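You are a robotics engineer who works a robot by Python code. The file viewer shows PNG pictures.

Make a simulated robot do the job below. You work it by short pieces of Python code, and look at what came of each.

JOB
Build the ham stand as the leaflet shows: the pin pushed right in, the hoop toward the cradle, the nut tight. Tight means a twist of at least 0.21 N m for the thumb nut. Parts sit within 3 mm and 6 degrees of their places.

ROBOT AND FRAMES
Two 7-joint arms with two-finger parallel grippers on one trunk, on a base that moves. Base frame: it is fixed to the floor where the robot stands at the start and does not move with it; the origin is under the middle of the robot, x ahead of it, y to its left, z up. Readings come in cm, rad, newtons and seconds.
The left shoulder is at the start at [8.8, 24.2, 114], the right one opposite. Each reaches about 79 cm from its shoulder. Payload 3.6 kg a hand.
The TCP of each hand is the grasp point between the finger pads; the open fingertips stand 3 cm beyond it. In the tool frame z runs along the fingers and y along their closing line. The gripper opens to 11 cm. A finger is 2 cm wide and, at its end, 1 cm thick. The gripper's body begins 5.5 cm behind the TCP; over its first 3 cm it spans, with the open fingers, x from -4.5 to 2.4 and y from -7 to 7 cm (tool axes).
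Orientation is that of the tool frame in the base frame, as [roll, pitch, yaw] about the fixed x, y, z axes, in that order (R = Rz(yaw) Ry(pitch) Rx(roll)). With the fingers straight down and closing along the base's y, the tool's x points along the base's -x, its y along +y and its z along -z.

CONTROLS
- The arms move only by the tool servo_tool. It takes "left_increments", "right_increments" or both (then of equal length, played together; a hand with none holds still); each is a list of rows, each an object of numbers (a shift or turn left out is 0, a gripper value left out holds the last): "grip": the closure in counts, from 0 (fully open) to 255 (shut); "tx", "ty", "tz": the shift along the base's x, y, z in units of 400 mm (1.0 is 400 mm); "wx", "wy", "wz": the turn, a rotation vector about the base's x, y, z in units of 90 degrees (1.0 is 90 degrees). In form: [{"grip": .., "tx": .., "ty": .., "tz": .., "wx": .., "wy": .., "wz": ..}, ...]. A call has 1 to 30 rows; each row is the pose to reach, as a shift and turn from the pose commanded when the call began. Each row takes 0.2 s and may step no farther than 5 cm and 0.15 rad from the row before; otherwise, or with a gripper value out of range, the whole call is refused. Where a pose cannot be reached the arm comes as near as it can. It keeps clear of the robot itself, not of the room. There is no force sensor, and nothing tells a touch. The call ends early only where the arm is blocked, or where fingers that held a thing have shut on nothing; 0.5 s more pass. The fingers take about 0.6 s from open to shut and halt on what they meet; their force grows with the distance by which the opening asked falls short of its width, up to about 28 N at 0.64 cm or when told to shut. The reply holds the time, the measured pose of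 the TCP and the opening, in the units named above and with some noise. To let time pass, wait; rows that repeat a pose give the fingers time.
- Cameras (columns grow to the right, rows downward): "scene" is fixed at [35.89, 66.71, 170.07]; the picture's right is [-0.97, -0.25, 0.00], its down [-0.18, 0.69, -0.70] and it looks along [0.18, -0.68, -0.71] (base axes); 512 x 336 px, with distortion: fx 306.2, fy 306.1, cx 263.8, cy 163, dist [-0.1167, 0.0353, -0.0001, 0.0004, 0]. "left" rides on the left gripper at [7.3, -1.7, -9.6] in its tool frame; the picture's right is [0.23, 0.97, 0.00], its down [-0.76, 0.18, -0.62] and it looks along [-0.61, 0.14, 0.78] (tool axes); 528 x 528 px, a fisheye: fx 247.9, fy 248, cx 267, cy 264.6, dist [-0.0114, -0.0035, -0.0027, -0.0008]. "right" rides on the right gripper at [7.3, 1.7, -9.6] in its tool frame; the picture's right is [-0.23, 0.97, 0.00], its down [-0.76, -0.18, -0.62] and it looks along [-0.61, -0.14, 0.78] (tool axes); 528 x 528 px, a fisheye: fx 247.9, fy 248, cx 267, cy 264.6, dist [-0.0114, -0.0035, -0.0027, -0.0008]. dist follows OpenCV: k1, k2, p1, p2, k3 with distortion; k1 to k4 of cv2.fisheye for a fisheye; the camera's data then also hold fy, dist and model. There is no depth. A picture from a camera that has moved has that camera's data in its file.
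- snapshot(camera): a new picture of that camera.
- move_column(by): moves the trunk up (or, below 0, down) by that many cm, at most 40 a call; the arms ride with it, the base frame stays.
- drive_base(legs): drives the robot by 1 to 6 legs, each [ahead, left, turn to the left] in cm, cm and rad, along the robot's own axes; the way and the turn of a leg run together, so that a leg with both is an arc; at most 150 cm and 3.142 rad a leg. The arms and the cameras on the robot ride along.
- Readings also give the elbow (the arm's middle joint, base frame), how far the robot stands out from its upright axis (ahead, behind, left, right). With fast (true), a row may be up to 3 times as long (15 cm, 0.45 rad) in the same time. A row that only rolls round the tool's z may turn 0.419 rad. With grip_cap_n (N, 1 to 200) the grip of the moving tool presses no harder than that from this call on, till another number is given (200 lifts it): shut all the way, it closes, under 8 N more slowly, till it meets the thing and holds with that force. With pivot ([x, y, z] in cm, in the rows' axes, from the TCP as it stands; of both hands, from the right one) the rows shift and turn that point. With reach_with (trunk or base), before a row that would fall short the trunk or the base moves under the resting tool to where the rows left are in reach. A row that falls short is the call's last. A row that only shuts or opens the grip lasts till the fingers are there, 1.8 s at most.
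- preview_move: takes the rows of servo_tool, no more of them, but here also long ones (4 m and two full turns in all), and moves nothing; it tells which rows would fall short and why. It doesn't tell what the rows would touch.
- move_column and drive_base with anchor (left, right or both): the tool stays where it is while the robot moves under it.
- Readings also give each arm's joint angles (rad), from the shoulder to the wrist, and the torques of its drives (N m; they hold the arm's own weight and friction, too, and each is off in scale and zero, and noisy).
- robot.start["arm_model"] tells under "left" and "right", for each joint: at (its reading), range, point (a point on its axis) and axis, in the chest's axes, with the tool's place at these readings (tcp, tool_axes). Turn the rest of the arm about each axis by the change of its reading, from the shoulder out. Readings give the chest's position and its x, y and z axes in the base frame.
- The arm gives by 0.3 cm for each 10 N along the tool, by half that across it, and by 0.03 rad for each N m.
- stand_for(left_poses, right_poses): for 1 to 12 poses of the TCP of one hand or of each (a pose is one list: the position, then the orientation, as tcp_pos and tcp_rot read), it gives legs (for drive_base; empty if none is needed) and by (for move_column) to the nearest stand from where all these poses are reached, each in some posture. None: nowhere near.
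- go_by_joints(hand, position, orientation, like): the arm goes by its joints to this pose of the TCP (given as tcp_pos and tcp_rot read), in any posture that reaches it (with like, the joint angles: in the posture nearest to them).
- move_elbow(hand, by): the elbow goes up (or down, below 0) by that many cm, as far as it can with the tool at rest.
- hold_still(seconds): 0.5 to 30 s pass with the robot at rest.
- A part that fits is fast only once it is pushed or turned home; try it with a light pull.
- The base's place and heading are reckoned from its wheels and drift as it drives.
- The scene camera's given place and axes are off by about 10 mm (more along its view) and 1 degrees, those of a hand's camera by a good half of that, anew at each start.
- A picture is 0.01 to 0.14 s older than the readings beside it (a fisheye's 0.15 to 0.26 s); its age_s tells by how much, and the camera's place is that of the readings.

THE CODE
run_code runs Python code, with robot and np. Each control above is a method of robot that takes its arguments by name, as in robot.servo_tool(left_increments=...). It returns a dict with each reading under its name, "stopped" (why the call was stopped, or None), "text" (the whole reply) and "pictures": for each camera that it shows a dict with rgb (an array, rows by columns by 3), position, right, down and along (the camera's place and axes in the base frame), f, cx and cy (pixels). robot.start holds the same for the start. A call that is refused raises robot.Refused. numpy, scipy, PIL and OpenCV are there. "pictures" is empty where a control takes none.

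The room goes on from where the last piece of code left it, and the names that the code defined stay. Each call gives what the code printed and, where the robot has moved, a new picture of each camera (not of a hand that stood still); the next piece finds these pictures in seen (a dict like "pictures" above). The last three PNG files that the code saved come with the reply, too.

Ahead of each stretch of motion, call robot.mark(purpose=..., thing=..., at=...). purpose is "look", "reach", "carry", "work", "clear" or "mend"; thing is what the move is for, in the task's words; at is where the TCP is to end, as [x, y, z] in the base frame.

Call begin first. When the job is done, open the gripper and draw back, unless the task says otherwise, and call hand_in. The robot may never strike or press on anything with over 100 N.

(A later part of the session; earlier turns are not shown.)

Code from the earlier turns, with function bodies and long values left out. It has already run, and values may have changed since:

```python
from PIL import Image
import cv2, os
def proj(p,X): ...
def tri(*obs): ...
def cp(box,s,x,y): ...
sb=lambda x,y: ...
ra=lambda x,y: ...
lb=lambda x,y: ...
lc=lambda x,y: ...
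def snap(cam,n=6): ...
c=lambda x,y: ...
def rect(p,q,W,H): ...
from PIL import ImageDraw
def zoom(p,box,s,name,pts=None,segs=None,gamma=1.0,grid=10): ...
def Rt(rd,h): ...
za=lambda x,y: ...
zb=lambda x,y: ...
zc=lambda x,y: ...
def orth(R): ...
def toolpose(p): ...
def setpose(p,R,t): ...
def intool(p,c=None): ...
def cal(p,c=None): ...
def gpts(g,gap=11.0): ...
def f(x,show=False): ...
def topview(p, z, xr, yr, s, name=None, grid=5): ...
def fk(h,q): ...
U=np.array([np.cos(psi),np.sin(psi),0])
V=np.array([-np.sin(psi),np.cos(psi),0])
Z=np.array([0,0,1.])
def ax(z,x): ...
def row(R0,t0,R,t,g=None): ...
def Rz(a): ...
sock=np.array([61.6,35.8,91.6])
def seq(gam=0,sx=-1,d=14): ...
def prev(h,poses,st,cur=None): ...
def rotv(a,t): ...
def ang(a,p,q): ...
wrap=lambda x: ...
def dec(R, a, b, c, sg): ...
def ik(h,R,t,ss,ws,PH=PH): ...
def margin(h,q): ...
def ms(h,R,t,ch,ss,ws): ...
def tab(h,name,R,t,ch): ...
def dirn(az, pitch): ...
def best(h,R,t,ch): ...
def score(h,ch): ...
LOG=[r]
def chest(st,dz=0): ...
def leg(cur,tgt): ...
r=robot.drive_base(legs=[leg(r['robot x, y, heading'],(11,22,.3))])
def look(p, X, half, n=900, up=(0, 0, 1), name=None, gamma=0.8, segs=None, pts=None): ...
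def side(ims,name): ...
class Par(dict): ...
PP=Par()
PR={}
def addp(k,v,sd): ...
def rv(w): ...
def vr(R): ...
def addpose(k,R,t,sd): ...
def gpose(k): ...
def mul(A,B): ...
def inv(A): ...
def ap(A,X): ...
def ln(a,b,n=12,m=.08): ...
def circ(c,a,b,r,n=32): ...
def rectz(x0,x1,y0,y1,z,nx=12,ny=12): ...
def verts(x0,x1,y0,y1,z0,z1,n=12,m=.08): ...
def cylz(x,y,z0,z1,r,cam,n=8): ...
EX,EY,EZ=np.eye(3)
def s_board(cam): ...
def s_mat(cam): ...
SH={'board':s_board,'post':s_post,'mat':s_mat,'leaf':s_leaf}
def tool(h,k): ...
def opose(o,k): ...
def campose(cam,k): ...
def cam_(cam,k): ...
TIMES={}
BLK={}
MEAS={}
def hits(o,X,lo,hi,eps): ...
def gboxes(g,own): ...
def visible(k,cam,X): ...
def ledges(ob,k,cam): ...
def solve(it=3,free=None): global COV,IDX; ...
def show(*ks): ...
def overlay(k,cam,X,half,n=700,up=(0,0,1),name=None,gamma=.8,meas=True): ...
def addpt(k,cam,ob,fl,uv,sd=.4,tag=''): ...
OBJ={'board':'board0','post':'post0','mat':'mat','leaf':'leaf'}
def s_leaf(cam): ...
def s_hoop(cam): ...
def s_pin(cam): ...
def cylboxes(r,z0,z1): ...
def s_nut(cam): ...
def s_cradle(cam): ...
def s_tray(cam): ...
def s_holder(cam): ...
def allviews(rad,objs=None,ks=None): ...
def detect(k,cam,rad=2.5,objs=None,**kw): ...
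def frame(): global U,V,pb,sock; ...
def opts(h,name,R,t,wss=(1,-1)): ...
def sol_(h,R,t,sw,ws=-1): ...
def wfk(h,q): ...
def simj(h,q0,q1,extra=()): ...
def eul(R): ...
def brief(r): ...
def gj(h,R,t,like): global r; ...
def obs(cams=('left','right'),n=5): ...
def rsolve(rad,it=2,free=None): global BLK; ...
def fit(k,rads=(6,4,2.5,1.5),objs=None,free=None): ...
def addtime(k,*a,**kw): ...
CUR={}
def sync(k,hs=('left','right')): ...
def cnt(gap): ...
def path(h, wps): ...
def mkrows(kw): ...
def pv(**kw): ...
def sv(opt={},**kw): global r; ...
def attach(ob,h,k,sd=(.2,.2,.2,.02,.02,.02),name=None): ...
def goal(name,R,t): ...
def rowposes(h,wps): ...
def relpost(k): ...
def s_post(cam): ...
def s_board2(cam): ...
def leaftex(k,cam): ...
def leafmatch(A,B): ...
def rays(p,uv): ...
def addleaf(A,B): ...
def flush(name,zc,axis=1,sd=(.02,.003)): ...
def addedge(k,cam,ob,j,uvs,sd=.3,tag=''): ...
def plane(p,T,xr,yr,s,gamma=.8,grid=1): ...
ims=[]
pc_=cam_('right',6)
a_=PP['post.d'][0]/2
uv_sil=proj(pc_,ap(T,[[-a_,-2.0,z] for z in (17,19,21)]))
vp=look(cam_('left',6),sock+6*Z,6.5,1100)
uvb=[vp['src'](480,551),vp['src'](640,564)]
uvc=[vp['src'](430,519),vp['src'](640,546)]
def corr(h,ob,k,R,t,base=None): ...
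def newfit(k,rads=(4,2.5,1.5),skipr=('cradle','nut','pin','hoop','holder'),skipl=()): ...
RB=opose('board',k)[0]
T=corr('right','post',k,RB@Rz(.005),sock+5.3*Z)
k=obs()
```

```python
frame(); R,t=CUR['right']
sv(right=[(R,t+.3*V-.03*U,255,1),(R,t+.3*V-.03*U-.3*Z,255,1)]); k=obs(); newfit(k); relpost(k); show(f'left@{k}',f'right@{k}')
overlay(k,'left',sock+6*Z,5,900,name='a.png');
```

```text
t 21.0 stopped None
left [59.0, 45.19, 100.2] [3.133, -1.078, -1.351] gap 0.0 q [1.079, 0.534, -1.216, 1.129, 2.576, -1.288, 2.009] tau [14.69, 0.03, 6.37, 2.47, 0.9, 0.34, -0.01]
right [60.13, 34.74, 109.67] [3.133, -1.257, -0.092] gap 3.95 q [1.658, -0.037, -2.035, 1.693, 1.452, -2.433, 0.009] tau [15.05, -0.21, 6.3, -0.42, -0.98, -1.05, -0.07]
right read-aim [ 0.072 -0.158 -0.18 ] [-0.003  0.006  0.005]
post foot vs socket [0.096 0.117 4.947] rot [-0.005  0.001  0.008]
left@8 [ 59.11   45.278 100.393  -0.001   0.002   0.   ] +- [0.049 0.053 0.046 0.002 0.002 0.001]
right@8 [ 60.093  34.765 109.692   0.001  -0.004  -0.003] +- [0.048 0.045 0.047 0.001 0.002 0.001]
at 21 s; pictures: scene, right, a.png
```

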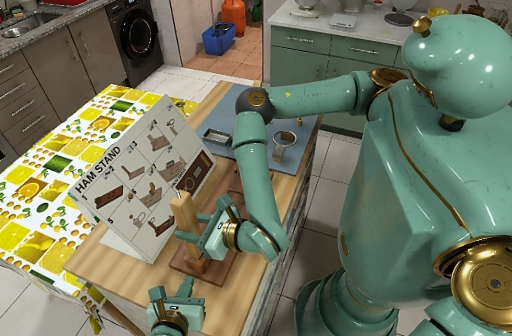

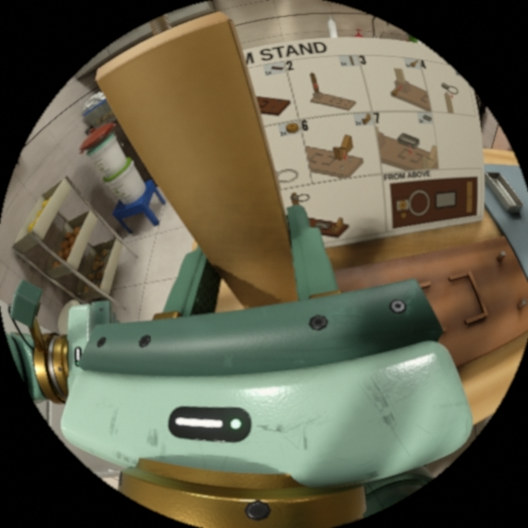

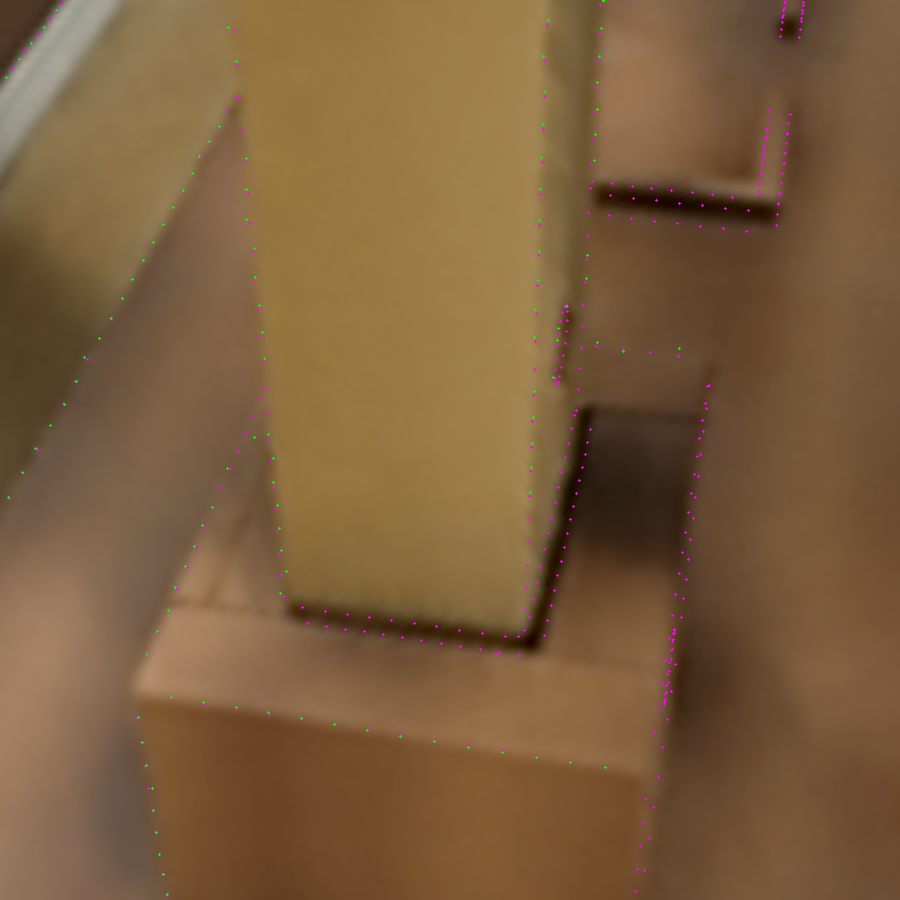

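```python
def wrench(h,ra_,rb_):
    q=rb_[h+'_joint angles']; R,t,pts,axs=fk(h,q); C=orth(np.array(rb_['chest axes']).T)
    J=np.concatenate([np.cross(axs,t-pts)/100@C.T,axs@C.T],1); dt=np.array(rb_[h+'_joint torques'])-ra_[h+'_joint torques']
    w=1/np.array([.6,.6,.3,.3,.08,.08,.06]); A=np.r_[J*w[:,None],np.diag([1/50]*3+[1/1.5]*3)]
    x=np.linalg.lstsq(A,np.r_[dt*w,np.zeros(6)],rcond=None)[0]; B=np.array([U,V,Z])
    print('hand pushes (u,v,z) F',(B@x[:3]).round(1),'M',(B@x[3:]).round(2)); return B@x[:3],B@x[3:]
robot.mark(purpose='work',thing='post',at=(CUR['right'][1]-5*Z).tolist())
r_free=r; R,t=CUR['right']
sv(right=[(R,t-.07*V-.06*U-.6*Z,255,.6)]); F,M=wrench('right',r_free,r)
if abs(F[2])<8:
    R,t=CUR['right']; sv(right=[(R,t-3.7*Z,255,1)]); F,M=wrench('right',r_free,r)
k=obs(); newfit(k); relpost(k); show(f'left@{k}',f'right@{k}')
overlay(k,'left',sock+6*Z,6,900,name='a.png');
```

```text
t 21.8 stopped None
left [58.99, 45.21, 100.2] [3.133, -1.078, -1.351] gap 0.0 q [1.079, 0.534, -1.216, 1.129, 2.576, -1.288, 2.009] tau [14.83, -0.09, 6.57, 2.49, 0.99, 0.31, -0.02]
right [60.03, 34.68, 109.17] [3.131, -1.259, -0.09] gap 3.95 q [1.648, -0.038, -2.044, 1.688, 1.443, -2.429, 0.014] tau [14.82, 0.31, 6.39, -0.08, -1.05, -1.02, 0.03]
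right read-aim [ 0.039 -0.154 -0.08 ] [-0.004  0.004  0.005]
hand pushes (u,v,z) F [-0.2 -2.4  0.7] M [0.24 0.1  0.43]
t 23.0 stopped None
left [59.0, 45.17, 100.2] [3.133, -1.078, -1.351] gap 0.0 q [1.079, 0.534, -1.216, 1.129, 2.576, -1.288, 2.009] tau [14.42, -0.3, 6.34, 2.17, 0.94, 0.36, -0.11]
right [59.86, 34.8, 105.41] [3.122, -1.261, -0.085] gap 3.95 q [1.573, -0.066, -2.094, 1.62, 1.363, -2.384, 0.016] tau [14.38, -1.52, 6.61, 0.17, -0.94, -0.93, -0.01]
right read-aim [-0.131 -0.034 -0.14 ] [-0.007  0.003  0.001]
hand pushes (u,v,z) F [-2.7  1.4 -0.6] M [-0.01 -0.16 -0.23]
post foot vs socket [-0.043 -0.036  0.812] rot [-0.007  0.001  0.008]
left@9 [ 59.086  45.252 100.366  -0.001   0.002   0.001] +- [0.044 0.048 0.042 0.001 0.002 0.001]
right@9 [ 59.945  34.647 105.542   0.001   0.001   0.   ] +- [0.043 0.041 0.046 0.001 0.002 0.001]
at 23 s; pictures: scene, right, a.png
```

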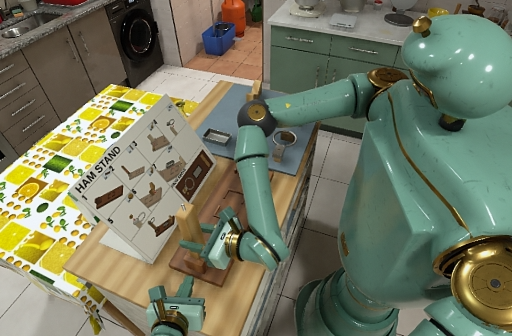

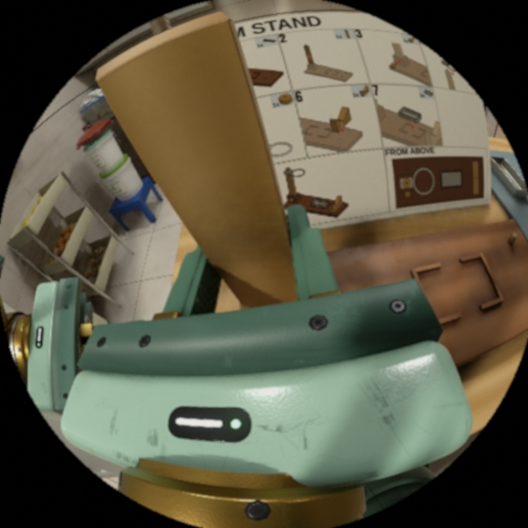

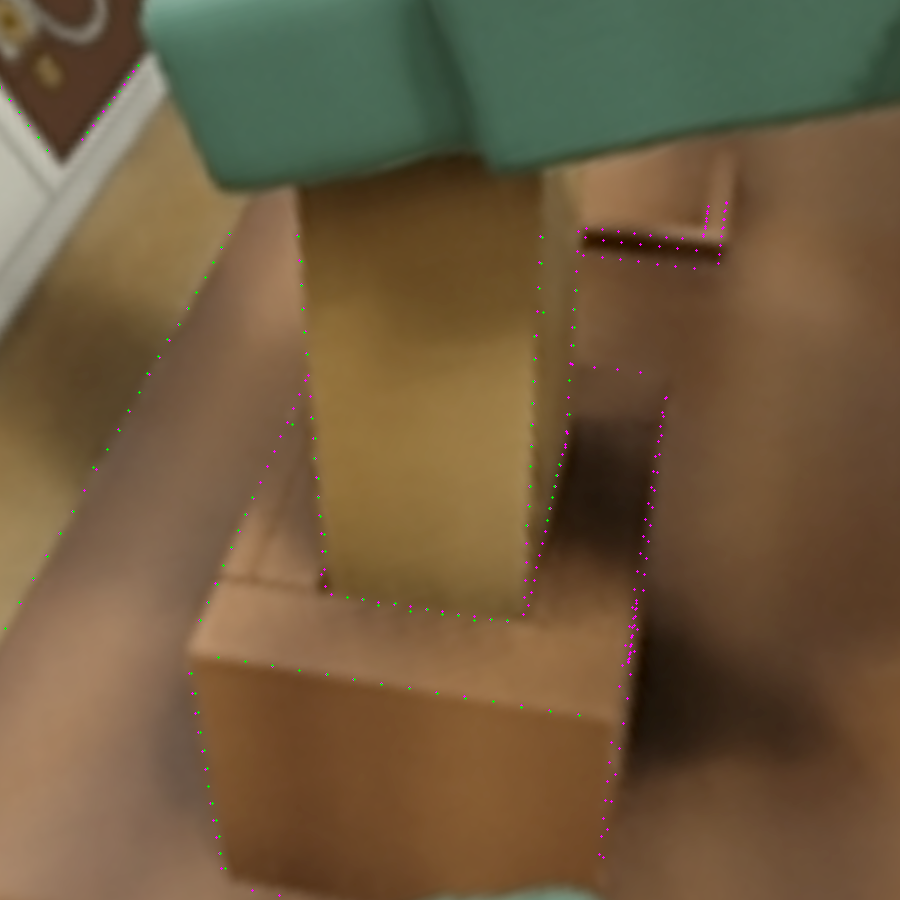

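```python
r_free=r; R,t=CUR['right']
sv(right=[(R,t-.95*Z+.03*U+.03*V,255,.5)]); F,M=wrench('right',r_free,r)
k=obs(); newfit(k); relpost(k); show(f'right@{k}')
```

```text
t 23.7 stopped None
left [58.7, 45.08, 100.32] [3.135, -1.079, -1.351] gap 0.0 q [1.079, 0.532, -1.216, 1.129, 2.576, -1.288, 2.009] tau [14.5, -0.52, 6.42, 2.28, 0.86, 0.32, 0.01]
right [60.04, 34.82, 104.74] [3.113, -1.264, -0.077] gap 3.95 q [1.557, -0.072, -2.103, 1.599, 1.342, -2.37, 0.003] tau [11.02, -2.27, 5.25, 0.63, -0.26, 0.51, 0.22]
right read-aim [ 0.016 -0.041  0.14 ] [-0.01  -0.     0.001]
hand pushes (u,v,z) F [ 0.9  2.7 -9.6] M [ 0.25 -0.16  0.04]
post foot vs socket [-0.019 -0.045  0.084] rot [-0.01  -0.001  0.008]
right@10 [ 59.947  34.67  104.805   0.001   0.002   0.   ] +- [0.04  0.038 0.044 0.001 0.002 0.001]
at 24 s; pictures: scene, right
```

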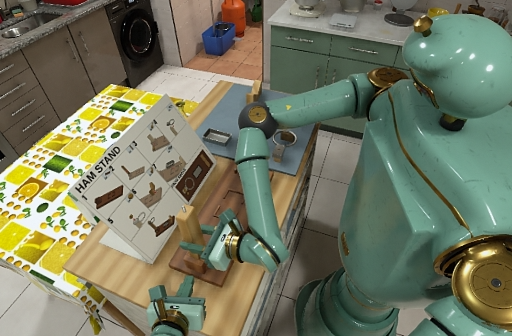

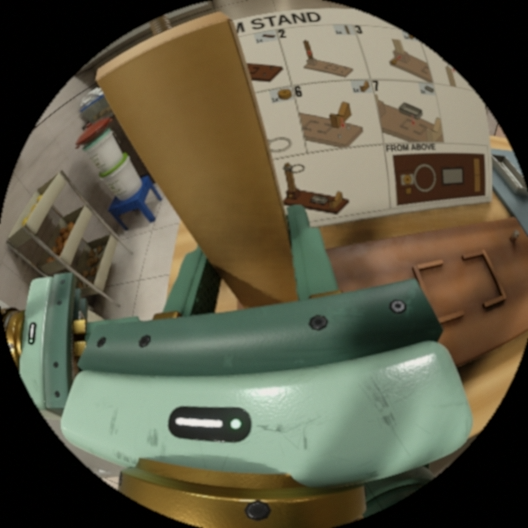

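```python
R,t=CUR['right']; tb=t-10.5*U+1.5*Z
robot.mark(purpose='clear',thing='post',at=tb.tolist())
Rb=ax(dirn(0,28),Z)
w=[(R,t,cnt(6),1),(R,t-4.5*U+.7*Z,cnt(6),2.3),(Rb,tb,cnt(6),3.1)]; pv(right=w)
T=mul(inv(opose('board',k)),opose('post',k)); addpose('post.b',np.eye(3),[*PP['sock.d'][:2],0],[.05,.05,.1,.015,.015,.015]); OBJ['post']=('board','post.b')
sv(right=w); k=obs(); newfit(k); relpost(k); show(f'right@{k}','sock.d','pin0','pin.d')
overlay(k,'right',sock+3*Z-2.7*U,5,900,name='a.png');
```

```text
[5] every row is in reach
t 25.4 stopped None
left [59.04, 45.24, 100.25] [3.133, -1.077, -1.35] gap 0.0 q [1.082, 0.536, -1.216, 1.134, 2.576, -1.288, 2.014] tau [14.55, 0.29, 6.24, 2.27, 0.88, 0.37, -0.06]
right [49.51, 35.97, 106.16] [3.132, -1.084, -0.091] gap 5.99 q [1.686, -0.225, -2.063, 1.799, 1.843, -2.536, 0.347] tau [11.57, -0.29, 5.1, 0.16, -0.42, -0.68, -0.04]
right read-aim [-0.066  0.059  0.06 ] [-0.005 -0.001  0.001]
post foot vs socket [-0.011 -0.054  0.096] rot [-0.004 -0.004  0.012]
right@11 [ 49.636  35.928 106.226   0.001  -0.004   0.002] +- [0.041 0.039 0.05  0.001 0.002 0.001]
sock.d [ 0.022 16.382  2.728  4.114  1.302  1.307  5.04   2.889  0.443] +- [0.012 0.021 0.012 0.021 0.01  0.01  0.016 0.063 0.033]
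pin0 [ 45.341 -30.359  97.294   0.008  -0.013   0.   ] +- [0.063 0.063 0.051 0.009 0.012 0.   ]
pin.d [1.034 1.794 0.439 4.498] +- [0.01  0.053 0.02  0.6  ]
at 25 s; pictures: scene, right, a.png
```

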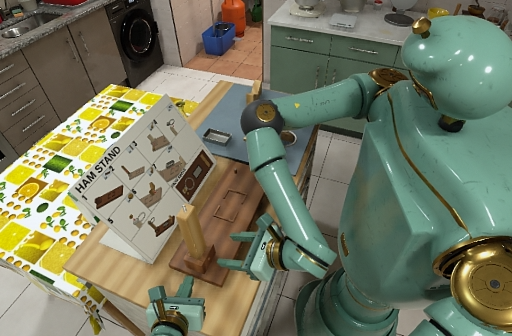

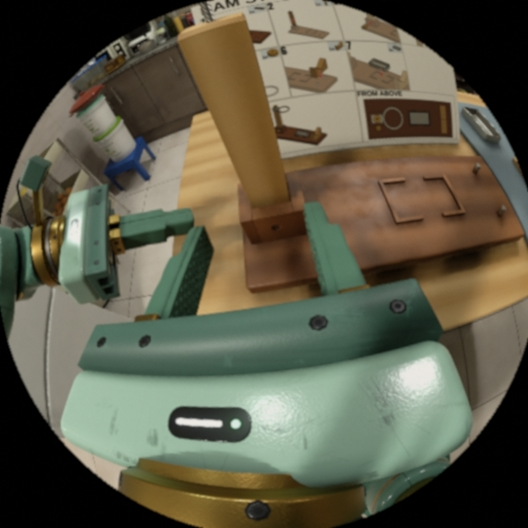

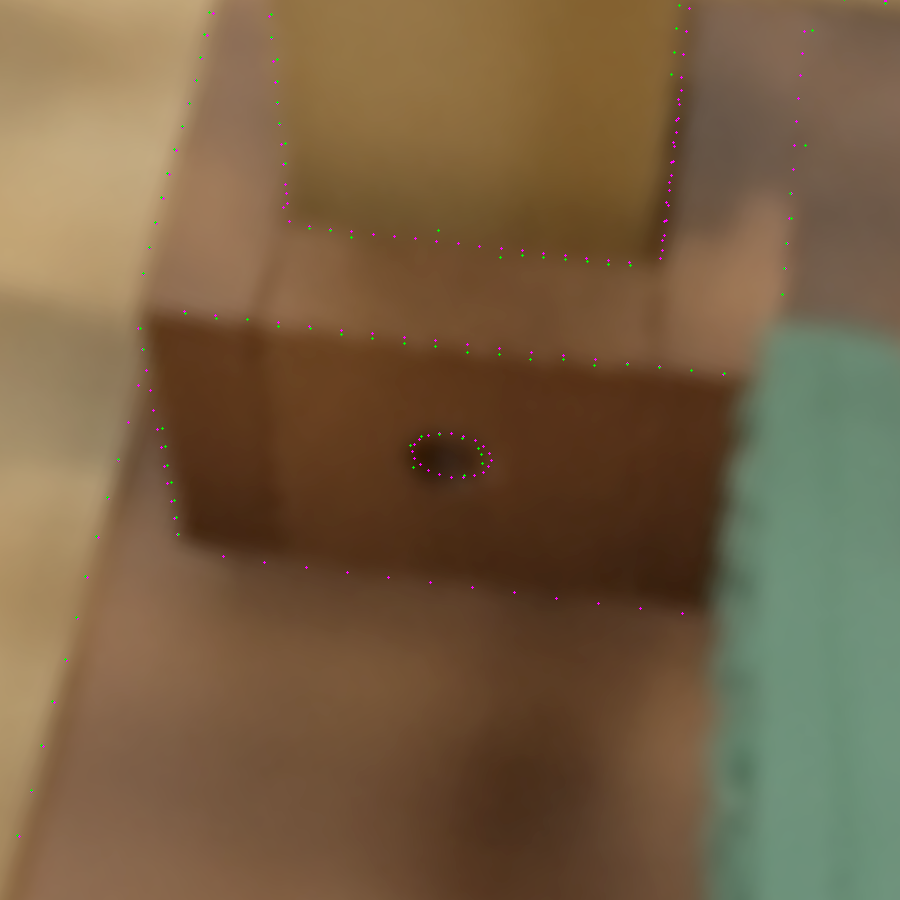

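```python
be=np.radians(32); da=np.array([np.sin(be),0,np.cos(be)]); Ph=(ax(da,EX),np.array([.4,0,3])-1.42*da)
Rp=ax(dirn(90,58),-Z); print(Rp@da)
def pinpose(): return Rp,PP['pin0'][:3]-Rp@Ph[1]
R,t=pinpose(); print(t); opts('right','pin',R,t,(-1,)); opts('right','pin+7',R,t+7*Z,(-1,))
Ri=ax(dirn(0,32),Z); hole=ap(opose('board',k),[PP['sock.d'][0]-PP['sock.d'][2]/2-PP['sock.d'][4],PP['sock.d'][1],PP['sock.d'][7]])
ti=hole-1.9*U-Ri@Ph[1]; print(ti); opts('right','in',Ri,ti,(-1,)); opts('right','in-6',Ri,ti-6*U,(-1,))
w=[(R,t+6*Z+2*V,cnt(5),4.2),(R,t+3.5*Z,cnt(5),2)]; pv(right=w)
print(prev('right',[(R,t+6*Z),(R,t),(R,t+7*Z),(Ri,ti-7*U+4*Z),(Ri,ti-6*U),(Ri,ti)],(0,0,0),CUR['right']))
for T in rowposes('right',w)[::2]: print(ap(T,[[0,0,3],[9,2,-10],[-4.5,7,-5.5],[-4.5,-7,-5.5]]).round(0).tolist())
```

```text
[-0. -0. -1.]
[ 45.216 -31.603  98.631]
pin             | ......034310.......02 sw  59 m 0.47  -0.7   0.8   1.0   1.5   2.4  -2.3  -1.0
pin+7           | .......121..........1 sw  65 m 0.26  -0.9   0.9   1.2   1.5   2.6  -2.3  -0.9
[55.036 35.074 96.403]
in              | .0122334444332210.... sw  65 m 0.43   0.9   0.0  -1.6   1.6   0.8  -2.4  -0.4
in-6            | .012233211122100..... sw  40 m 0.35   0.6  -0.1  -1.4   1.6   0.5  -2.5  -0.6
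[19] right hand would fall short: row 6, 7, 8, 9, 10, 11, 12, 13, 14, 15, 16, 17, 18, 19 (row 6: joint 4 at its end (1 is at the shoulder); short by 2.3 cm and 0.07 rad; another posture of the arm reaches the last pose; with reach_with the robot looks for a place from which the rows are in reach)
right hand would fall short: row 1, 2, 3, 4 (row 1: joint 4 at its end (1 is at the shoulder); short by 46.8 cm and 1.484 rad; another posture of the arm reaches the last pose; with reach_with the robot looks for a place from which the rows are in reach)
[[52.0, 32.0, 104.0], [45.0, 30.0, 119.0], [41.0, 26.0, 105.0], [44.0, 40.0, 106.0]]
[[51.0, 24.0, 104.0], [46.0, 20.0, 119.0], [40.0, 20.0, 105.0], [44.0, 33.0, 108.0]]
[[50.0, 16.0, 103.0], [47.0, 11.0, 118.0], [39.0, 14.0, 105.0], [45.0, 25.0, 109.0]]
[[49.0, 9.0, 103.0], [47.0, 2.0, 117.0], [38.0, 7.0, 106.0], [47.0, 17.0, 111.0]]
[[49.0, 1.0, 103.0], [47.0, -8.0, 116.0], [38.0, 1.0, 107.0], [48.0, 9.0, 112.0]]
[[48.0, -6.0, 102.0], [46.0, -17.0, 114.0], [37.0, -6.0, 108.0], [50.0, -0.0, 113.0]]
[[47.0, -13.0, 102.0], [45.0, -26.0, 112.0], [38.0, -13.0, 109.0], [51.0, -10.0, 113.0]]
[[46.0, -21.0, 102.0], [44.0, -34.0, 110.0], [38.0, -20.0, 111.0], [52.0, -20.0, 113.0]]
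[[46.0, -28.0, 102.0], [42.0, -42.0, 108.0], [39.0, -28.0, 112.0], [52.0, -29.0, 112.0]]
[[45.0, -30.0, 100.0], [42.0, -44.0, 106.0], [38.0, -30.0, 109.0], [52.0, -31.0, 109.0]]
at 25 s; pictures: scene
```

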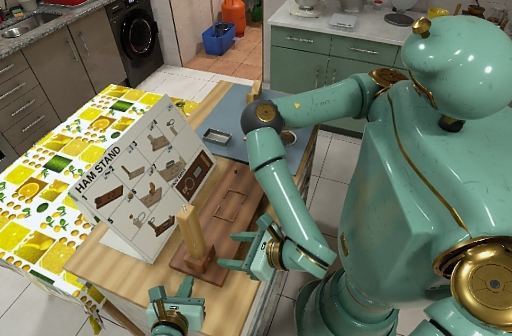

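```python
def bez(Ra,Rb,pts,g_,v=4.2,om=.13,r0=0,r1=1):
    pts=np.array(pts,float); s=np.linspace(0,1,300); n=len(pts)-1
    from math import comb
    C=sum(comb(n,i)*(s**i*(1-s)**(n-i))[:,None]*pts[i] for i in range(n+1)); Ls=np.r_[0,np.cumsum(np.linalg.norm(np.diff(C,axis=0),axis=1))]
    a=vr(Rb@Ra.T); N=int(np.ceil(max(Ls[-1]/v,np.linalg.norm(a)/om/(r1-r0)))); out=[]
    for i in range(1,N+1):
        f_=np.clip((i/N-r0)/(r1-r0),0,1); out.append((rv(a*f_)@Ra,np.array([np.interp(Ls[-1]*i/N,Ls,C[:,j]) for j in range(3)]),g_,5,.15))
    return out
for az in (0,30,50,70,90):
    Rp=ax(dirn(az,58),-Z); R,t=pinpose(); opts('right',f'pin {az}',R,t,(-1,)); opts('right','pin+7',R,t+7*Z,(-1,))
    w=bez(CUR['right'][0],R,[CUR['right'][1],[52,20,107],[72,-5,108],t+10*Z+3*U,t+3.5*Z],cnt(5),r1=.9); pv(right=w)
    w2=bez(R,Ri,[t+5*Z,t+10*Z+3*U,[72,-5,108],[50,20,104],ti-7*U],255,r0=.1)
    print('  back',prev('right',[x[:2] for x in w[1::2]]+[(R,t),(R,t+5*Z)]+[x[:2] for x in w2[1::2]]+[(Ri,ti-6*U),(Ri,ti)],(0,0,0),CUR['right']))
```

```text
pin 0           | 12333333310.........0 sw   0 m 0.38   0.0   0.1   1.5   2.1   1.5  -2.4   0.2
pin+7           | ...1222220........... sw  14 m 0.29  -0.2   0.3   1.4   2.2   1.8  -2.5   0.6
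[27] right hand would fall short: row 9, 10, 11, 12, 13, 14, 15, 16, 17, 18, 19, 20, 21, 22, 23, 24, 25, 26, 27 (row 9: joint 4 at its end (1 is at the shoulder); short by 0.7 cm and 0.035 rad; another posture of the arm reaches the last pose; with reach_with the robot looks for a place from which the rows are in reach)
  back right hand would fall short: row 5, 6, 7, 8, 9, 10, 11, 12, 13, 14, 15, 16, 17 (row 5: joint 4 at its end (1 is at the shoulder); short by 3.5 cm and 0.157 rad; another posture of the arm reaches the last pose; with reach_with the robot looks for a place from which the rows are in reach)
pin 30          | ...24664310.......... sw  29 m 0.60  -0.4   0.4   1.3   1.9   1.9  -2.2  -0.2
pin+7           | ....255320........... sw  35 m 0.52  -0.5   0.5   1.4   2.0   2.1  -2.2   0.1
[24] every row is in reach
  back every row is in reach
pin 50          | ....2464320.........0 sw  40 m 0.64  -0.5   0.5   1.2   1.7   2.1  -2.2  -0.4
pin+7           | .....25420........... sw  40 m 0.54  -0.6   0.6   1.4   1.8   2.3  -2.3  -0.2
[22] every row is in reach
  back every row is in reach
pin 70          | .....145421.........1 sw  45 m 0.55  -0.5   0.7   1.2   1.6   2.3  -2.3  -0.7
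pin+7           | ......2321..........0 sw  50 m 0.39  -0.7   0.8   1.3   1.7   2.5  -2.3  -0.5
[20] every row is in reach
  back every row is in reach
pin 90          | ......034310.......02 sw  59 m 0.47  -0.7   0.8   1.0   1.5   2.4  -2.3  -1.0
pin+7           | .......121..........1 sw  65 m 0.26  -0.9   0.9   1.2   1.5   2.6  -2.3  -0.9
[19] every row is in reach
  back every row is in reach
at 25 s; pictures: scene
```

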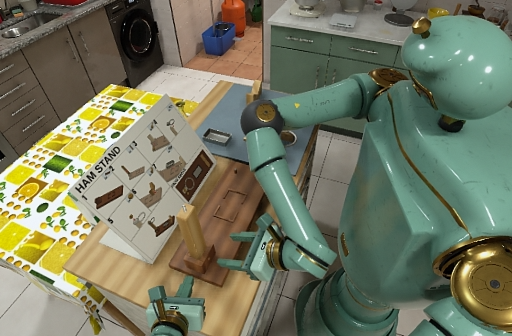

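```python
def handpts(gap,h='right'):
    B=gboxes(gap,True)+[([4,-2,-13],[10.5,5,-8.3]) if h=='right' else ([4,-5,-13],[10.5,2,-8.3]),([-5,-5,-24],[5,5,-12])]
    return np.concatenate([np.stack(np.meshgrid(*[np.linspace(a,b,max(2,int((b-a)/1.2)+1)) for a,b in zip(lo,hi)]),-1).reshape(-1,3) for lo,hi in B])
def clear(h,wps,gap,held=None):
    k=max(TIMES); P_=handpts(gap,h)
    if held: P_=np.r_[P_,ap(gpose(OBJ[held][1]),np.concatenate(SH[held](np.array([30,20,10.]))[0]))]
    X=np.concatenate([ap(T,P_) for T in rowposes(h,wps)]); out={}
    def dist(T,B):
        Xl=ap(inv(T),X); return round(float(min(np.linalg.norm(np.maximum(np.maximum(np.array(lo)-Xl,Xl-hi),0),axis=1).min() for lo,hi in B)),1)
    for ob in OBJ:
        B=SH[ob](np.array([30,20,10.]))[2]
        if ob=='hoop': B=B+[([-4.5,-11.3,-.6],[4.5,-2,0])]
        if ob=='post': B=B+[([-.3,-.3,20],[.3,.3,25])]
        if B and ob!=held: out[ob]=dist(opose(ob,k),B)
    o='left' if h=='right' else 'right'; out[o]=dist(CUR[o],gboxes(LOG[-1][o+'_finger_gap'],False)); out['zmin']=round(float(X[:,2].min()),1); print(out); return out
Rp=ax(dirn(70,58),-Z); R,t=pinpose()
w=bez(CUR['right'][0],R,[CUR['right'][1],[52,20,107],[72,-5,108],t+10*Z+3*U,t+3.8*Z],cnt(5),r1=.9)
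o=clear('right',w,6)
if min(o.values())>1:
    robot.mark(purpose='reach',thing='pin',at=t.tolist()); sv(right=w); k=obs(('right',))
    overlay(k,'right',PP['pin0'][:3]-2.5*Z,5,900,name='a.png')
```

```text
{'board': 8.1, 'post': 4.0, 'leaf': 14.4, 'hoop': 7.7, 'pin': 2.9, 'nut': 13.2, 'cradle': 16.4, 'tray': 14.9, 'holder': 6.5, 'left': 7.2, 'zmin': 99.4}
t 30.0 stopped None
left [59.04, 45.23, 100.23] [3.131, -1.077, -1.35] gap 0.0 q [1.08, 0.532, -1.216, 1.129, 2.576, -1.29, 2.011] tau [14.55, 0.43, 6.5, 2.5, 0.91, 0.25, 0.0]
right [44.61, -31.47, 102.37] [-3.14, 0.559, -2.017] gap 4.97 q [1.698, 2.218, -1.923, 1.644, 2.515, -1.438, -1.168] tau [-3.13, -1.21, 7.1, 1.18, 0.37, 0.23, 0.03]
right read-aim [-0.188  0.016 -0.061] [-0.    -0.001  0.002]
at 30 s; pictures: scene, right, a.png
```

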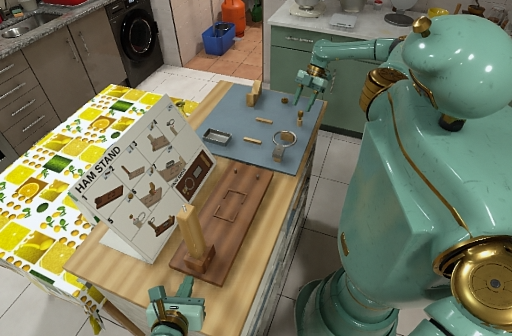

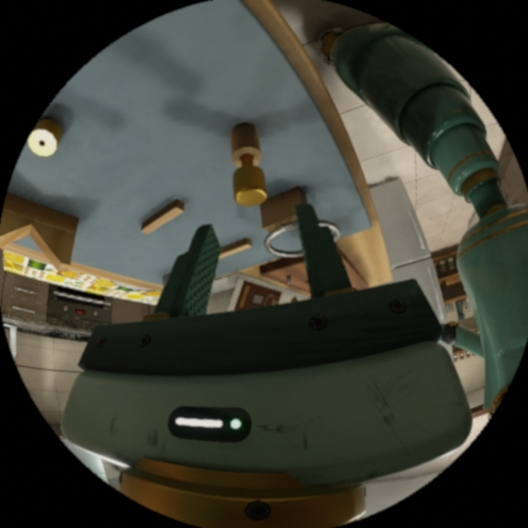

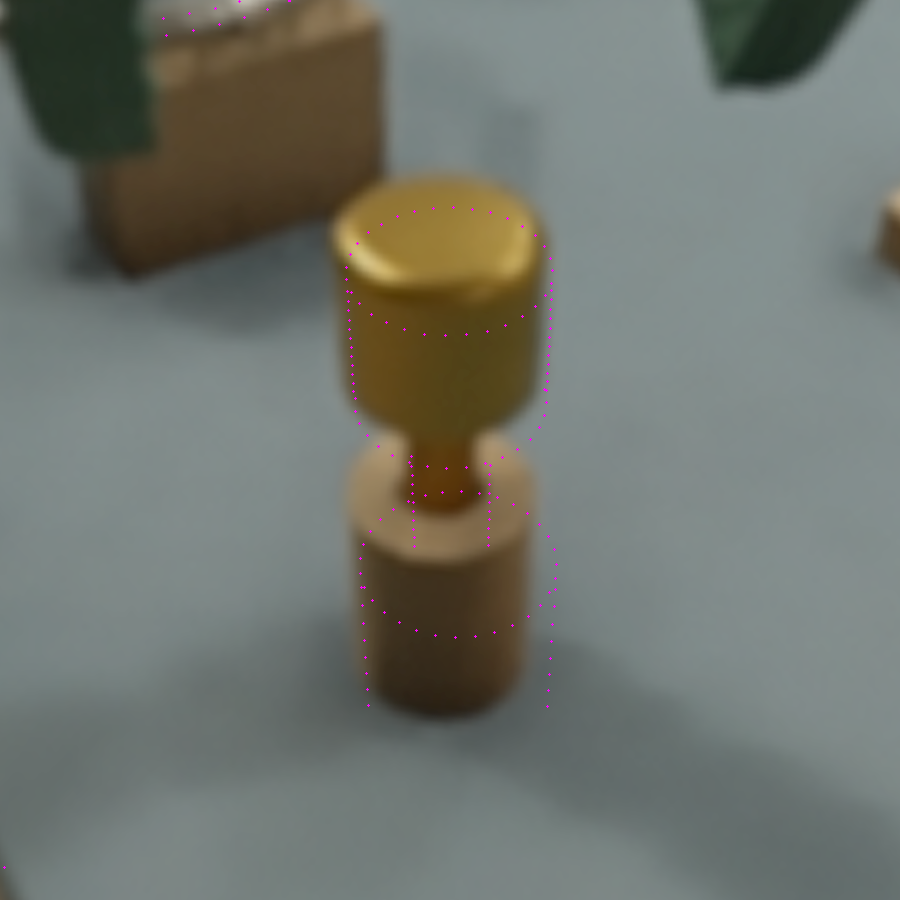

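```python
def drop(ob,ks=None):
    for key in [x for x in MEAS if x[2]==ob and (ks is None or x[0] in ks)]: BLK.pop(key);MEAS.pop(key)
def s_pin(cam):
    r,h,sr,sl=PP['pin.d']; e=.06
    return [circ([0,0,e],EX,EY,r-e),circ([0,0,h-e],EX,EY,r-e)]+cylz(0,0,0,h,r,cam,12)+cylz(0,0,h-.5,h+sl,sr,cam,36),[circ([0,0,h+sl],EX,EY,sr*.7,12)],cylboxes(r-e,e,h-e)+cylboxes(sr,h-.2,h+sl-.3)
def s_holder(cam):
    r,h=PP['holder.d']; return cylz(0,0,-h,0,r,cam)+[circ([0,0,0],EX,EY,r),circ([0,0,-h],EX,EY,r)],[],cylboxes(r,-h,0)+cylboxes(.6,-h-2,-1)
SH.update(pin=s_pin,holder=s_holder); drop('pin');drop('holder')
PP['pin0'][:3]+=[-.08,0,.5]; PP['pin.d'][:3]=[1.02,1.95,.39]; PP['holder'][:3]=PP['pin0'][:3]-[0,0,3.35]; PR['holder'][0][:]=PP['holder']; addp('holder.d',[1.08,3.4],[.1,.3])
TIMES[k]['skip']['right']+=['leaf']
fit(k,(5,3,2))
for rad in (2.5,1.5): allviews(rad,ks=[0,1,2,3,4,5,k]); rsolve(rad)
show('he.right','he.left',f'right@{k}','pin0','pin.d','holder','holder.d','mat','board0','nut0','nut.d','hoop0','cradle0','tray0')
for k_ in TIMES: print(k_,(PP[f'right@{k_}']-PR[f'right@{k_}'][0]),(PP[f'left@{k_}']-PR[f'left@{k_}'][0]))
side([overlay(k,'right',PP['pin0'][:3]-3*Z,5,700),overlay(k,'right',PP['nut0'][:3],4,700)],'a.png')
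```

```text
he.right [ 7.06   2.302 -9.832 -0.001 -0.    -0.004] +- [0.026 0.02  0.042 0.001 0.001 0.001]
he.left [ 7.904 -1.2   -9.389 -0.003 -0.002  0.004] +- [0.026 0.015 0.042 0.001 0.001 0.001]
right@12 [ 44.605 -31.587 102.248   0.005  -0.005   0.002] +- [0.055 0.059 0.042 0.001 0.001 0.001]
pin0 [ 45.384 -30.26   97.585  -0.016   0.015   0.   ] +- [0.056 0.057 0.047 0.009 0.007 0.   ]
pin.d [1.071 2.079 0.419 4.498] +- [0.006 0.03  0.011 0.6  ]
holder [ 45.297 -30.381  94.058   0.      0.      0.   ] +- [0.056 0.057 0.055 0.    0.    0.   ]
holder.d [1.053 3.002] +- [0.007 0.037]
mat [ 61.575 -28.272  90.944   0.      0.     -0.009] +- [0.095 0.725 0.042 0.    0.    0.001]
board0 [59.245 18.172 92.264  0.     0.    -0.01 ] +- [0.035 0.033 0.04  0.    0.    0.001]
nut0 [ 54.298 -44.094  92.62    0.      0.      0.   ] +- [0.069 0.069 0.055 0.    0.    0.   ]
nut.d [1.462 1.249 0.281] +- [0.015 0.031 0.015]
hoop0 [49.425 -9.592 95.37   0.     0.    -0.012] +- [0.045 0.049 0.051 0.    0.    0.004]
cradle0 [ 67.763 -43.279  90.992   0.      0.      0.047] +- [0.064 0.067 0.051 0.    0.    0.003]
tray0 [ 74.247 -13.675  90.931   0.      0.     -0.029] +- [0.049 0.048 0.045 0.    0.    0.003]
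0 [ 0.195 -0.003 -0.021  0.     0.001  0.   ] [-0.056 -0.098 -0.017 -0.    -0.001 -0.002]
1 [-0.022  0.174 -0.111 -0.001  0.001  0.   ] [-0.12  -0.076  0.011 -0.     0.001 -0.002]
2 [ 0.029  0.151 -0.023 -0.001  0.002  0.   ] [-0.044  0.057  0.018 -0.002  0.002 -0.002]
3 [ 0.071  0.074 -0.015  0.007 -0.01  -0.001] [0. 0. 0. 0. 0. 0.]
4 [-0.002  0.002  0.082 -0.002  0.001 -0.001] [0. 0. 0. 0. 0. 0.]
5 [-0.046 -0.186 -0.023  0.001 -0.004  0.003] [0. 0. 0. 0. 0. 0.]
6 [-0.069  0.045 -0.074  0.    -0.    -0.002] [ 0.015 -0.015  0.03  -0.001  0.001  0.001]
7 [-0.148 -0.161 -0.175  0.001 -0.001 -0.001] [-0.    -0.007  0.049 -0.001  0.001  0.001]
8 [-0.017  0.067 -0.    -0.    -0.003 -0.003] [ 0.001  0.03   0.045 -0.001  0.001  0.001]
9 [ 0.02  -0.009  0.072  0.     0.001 -0.   ] [-0.011  0.024  0.039 -0.001  0.001  0.001]
10 [ 0.016 -0.085  0.075  0.001  0.003 -0.   ] [0.157 0.101 0.006 0.    0.002 0.   ]
11 [ 0.166 -0.019  0.085  0.    -0.004  0.002] [-0.073  0.052  0.1   -0.001  0.001  0.001]
12 [-0.034 -0.137 -0.112  0.005 -0.005  0.002] [0. 0. 0. 0. 0. 0.]
at 30 s; pictures: a.png
```

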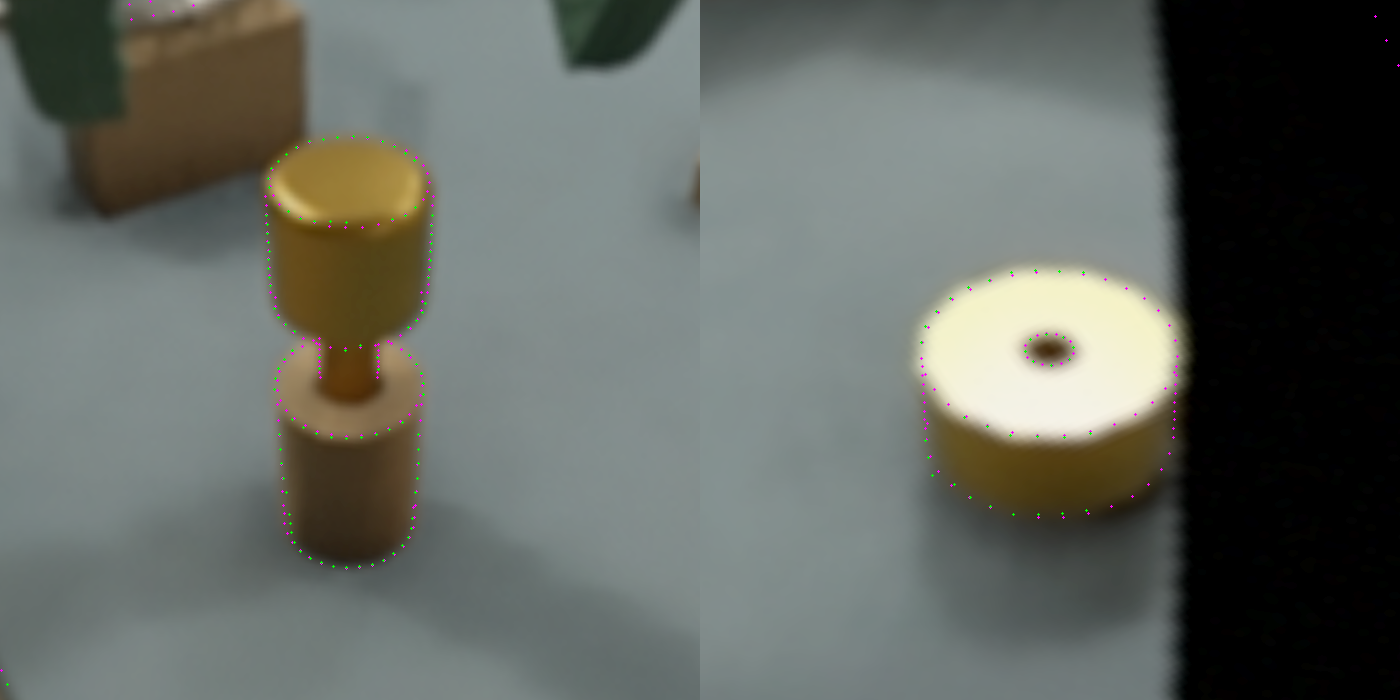

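```python
Ph=(ax(da,EX),np.array([.4,0,3])-1.55*da)
def toolgo(h,k,R,t): return mul(mul((np.array(R),np.array(t,float)),inv(tool(h,k))),CUR[h])
R,t=pinpose(); T=toolgo('right',k,R,t); print(t,T[1])
sv(right=[(R,(T[1]*.7+t*.3),cnt(4),1.8)]); k=obs(('right',)); TIMES[k]['skip']['right']+=['leaf']; fit(k,(4,2.5,1.5))
T=mul(inv(tool('right',k)),gpose('pin0')); print(T[1],Ph[1],T[0][:,2],da)
overlay(k,'right',PP['pin0'][:3]-2*Z,5,800,name='a.png');
```

```text
[ 44.841 -31.387  98.791] [ 45.035 -31.285  98.971]
t 30.9 stopped None
left [59.02, 45.23, 100.26] [3.133, -1.077, -1.35] gap 0.0 q [1.08, 0.532, -1.216, 1.129, 2.576, -1.29, 2.011] tau [14.92, -0.34, 6.12, 2.4, 0.92, 0.33, -0.05]
right [44.74, -31.22, 98.83] [-3.14, 0.562, -2.017] gap 3.98 q [1.763, 2.19, -2.058, 1.602, 2.473, -1.353, -1.243] tau [-2.77, -1.54, 6.67, 0.85, 0.33, 0.22, 0.02]
right read-aim [-0.237  0.095 -0.087] [ 0.003 -0.003  0.002]
[-0.359 -0.06   1.514] [-0.421  0.     1.686] [0.549 0.012 0.836] [0.53  0.    0.848]
at 31 s; pictures: scene, right, a.png
```

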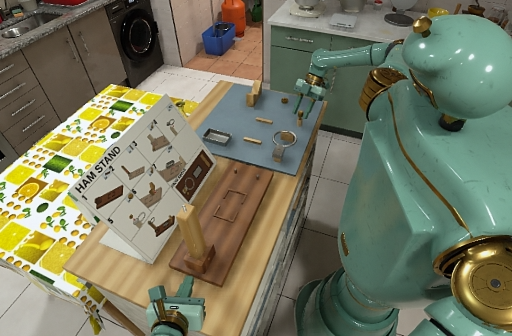

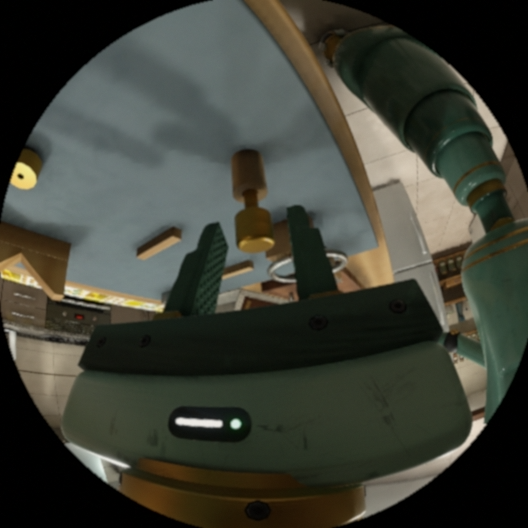

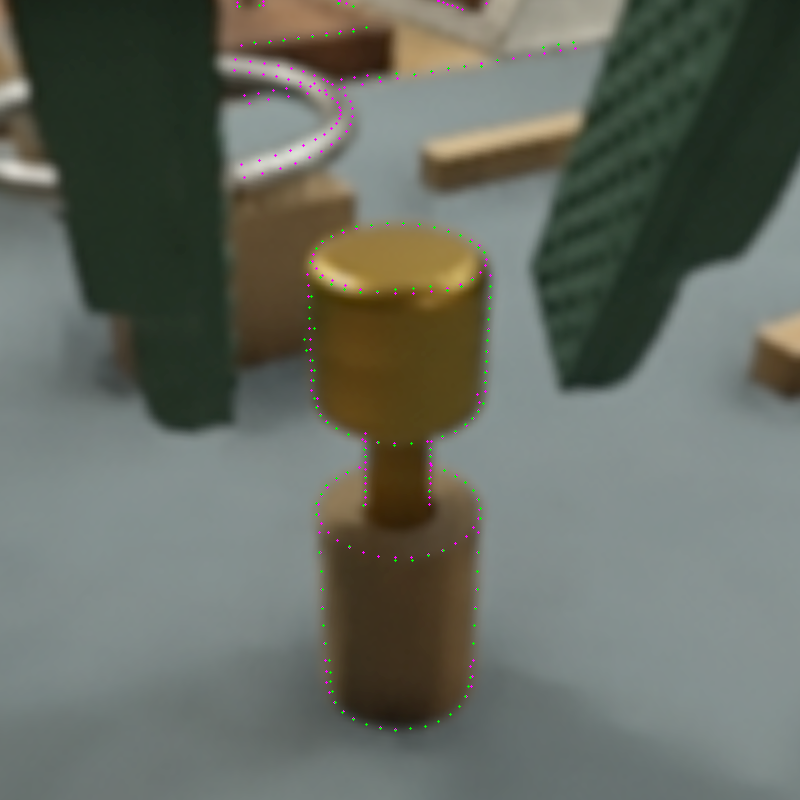

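```python
R,t=CUR['right']; t=t+.12*Z
sv(right=[(R,t,cnt(3),1),(R,t,255,1)])
robot.mark(purpose='carry',thing='pin',at=(ti-5*U).tolist())
if 1.7<r['right_finger_gap']<2.3:
    sv(right=[(R,t+3.4*Z,255,1.2),(R,t+5*Z,255,2)])
    attach('pin','right',k,(.2,.2,.2,.03,.03,.03)); PP['pin.h'][:3]+=.12*da; PP['pin.h'][1]=0; flush('pin.h',[0,0,1]); BLK.pop(('flush','pin.h'))
    k=obs(('right',)); TIMES[k]['skip']['right']+=['leaf']; fit(k,(4,2.5,1.5)); show('pin.h','pin.d'); print(gpose('pin.h')[0][:,2])
    overlay(k,'right',ap(opose('pin',k),[0,0,4]),5.5,1000,name='a.png');
```

```text
t 31.5 stopped None
left [59.02, 45.22, 100.25] [3.133, -1.077, -1.35] gap 0.0 q [1.08, 0.532, -1.216, 1.129, 2.576, -1.29, 2.011] tau [14.97, -0.07, 6.59, 2.34, 0.88, 0.31, -0.03]
right [44.64, -31.2, 98.79] [-3.14, 0.562, -2.016] gap 2.09 q [1.759, 2.189, -2.053, 1.6, 2.477, -1.358, -1.239] tau [-1.44, -2.08, 6.67, 0.7, 0.46, 0.22, -0.04]
right read-aim [-0.337  0.115 -0.247] [ 0.003 -0.003  0.003]
t 32.9 stopped None
left [59.03, 45.2, 100.25] [3.133, -1.077, -1.35] gap 0.0 q [1.08, 0.532, -1.216, 1.129, 2.576, -1.29, 2.011] tau [14.97, -0.03, 6.27, 2.75, 0.92, 0.43, -0.04]
right [44.85, -31.3, 104.16] [-3.14, 0.562, -2.016] gap 2.09 q [1.649, 2.218, -1.861, 1.663, 2.543, -1.456, -1.138] tau [-1.91, -0.41, 6.73, 0.33, 0.57, 0.22, -0.03]
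right read-aim [-0.127  0.015  0.123] [ 0.003 -0.003  0.003]
pin.h [-0.354 -0.103  1.594 -0.008  0.003  0.005] +- [0.053 0.031 0.088 0.017 0.012 0.025]
pin.d [1.07  2.053 0.415 4.492] +- [0.004 0.017 0.005 0.6  ]
[0.551 0.021 0.834]
at 33 s; pictures: scene, right, a.png
```

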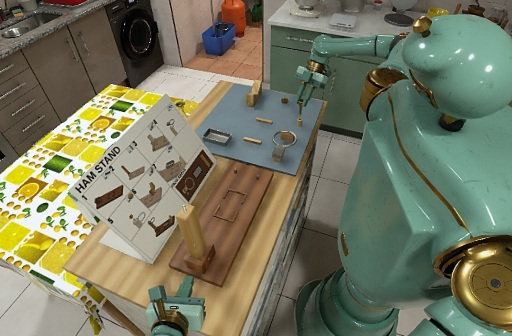

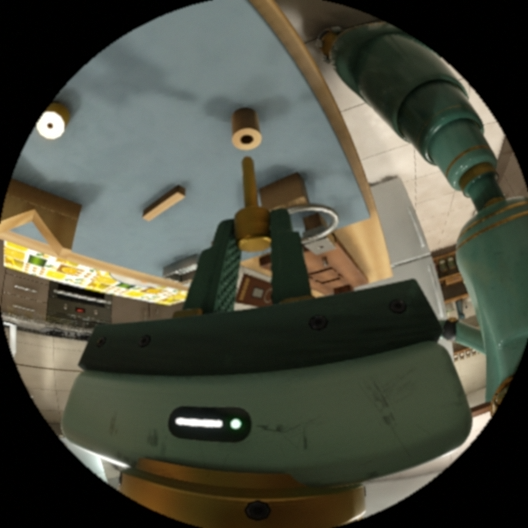

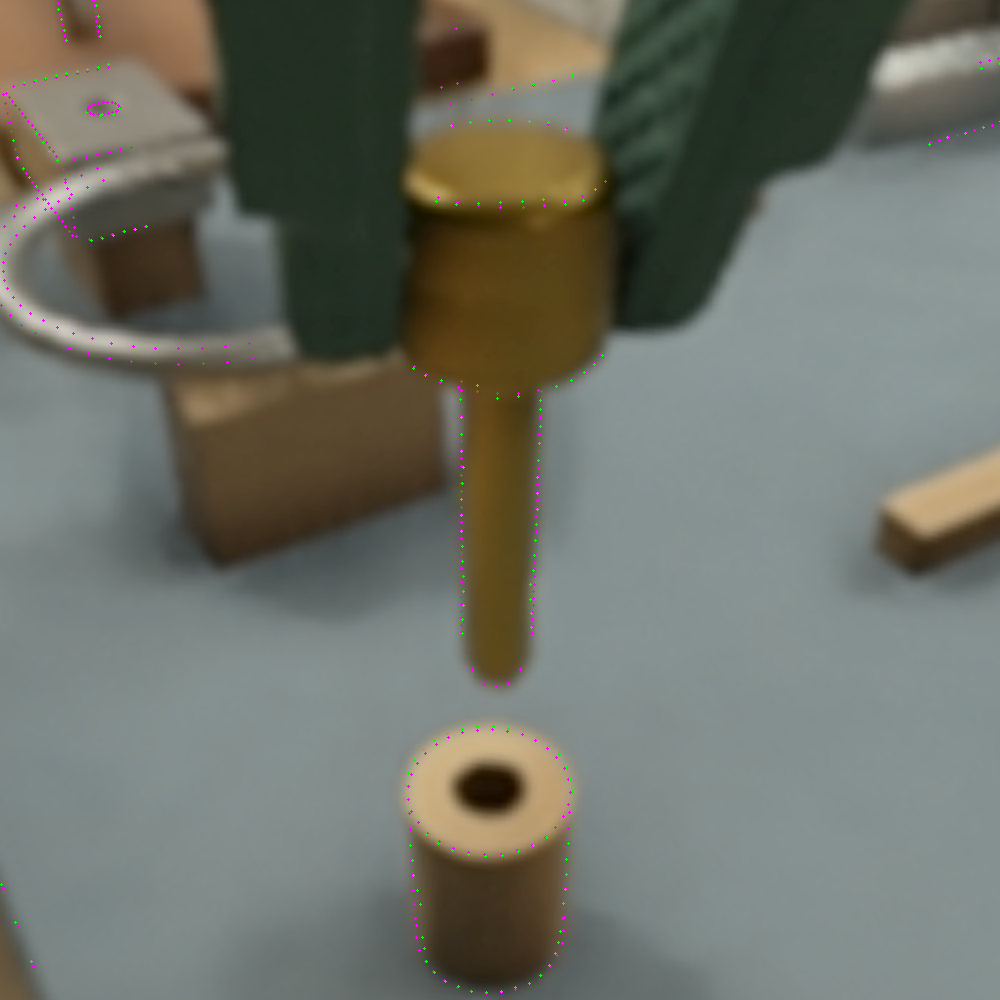

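```python
def holepos(k): return ap(opose('board',k),[PP['sock.d'][0]-PP['sock.d'][2]/2-PP['sock.d'][4],PP['sock.d'][1],PP['sock.d'][7]])
def align(a,b):
    c_=np.cross(a,b); s=np.linalg.norm(c_); return rv(c_/(s+1e-12)*np.arctan2(s,a@b))
frame(); hole=holepos(k); Th=gpose('pin.h'); LP_=6.6
Ri=ax(dirn(0,32),Z); Ri=align(Ri@Th[0][:,2],U)@Ri; t_pre=hole-1.2*U-Ri@ap(Th,[0,0,LP_]); print(t_pre)
R,t=CUR['right']
w=bez(R,Ri,[t,t+5*Z+3*U,[72,-5,108],[47,24,104],t_pre-1.5*U+.3*Z],255,v=3.8,r0=.05,r1=.95)+[(Ri,t_pre,255,1)]
pv(right=w); o=clear('right',w,2.1,'pin'); clear('right',w+[(Ri,t_pre+5.7*U,255,1)],2.1)
```

```text
[49.334 35.508 96.31 ]
[22] every row is in reach
{'board': 1.9, 'post': 3.2, 'leaf': 13.5, 'hoop': 4.9, 'nut': 16.2, 'cradle': 18.6, 'tray': 12.6, 'holder': 5.0, 'left': 7.3, 'zmin': 93.8}
{'board': 0.1, 'post': 1.5, 'leaf': 16.0, 'hoop': 8.0, 'pin': 1.3, 'nut': 16.9, 'cradle': 18.6, 'tray': 15.6, 'holder': 8.8, 'left': 5.3, 'zmin': 93.8}
at 33 s; pictures: scene
```

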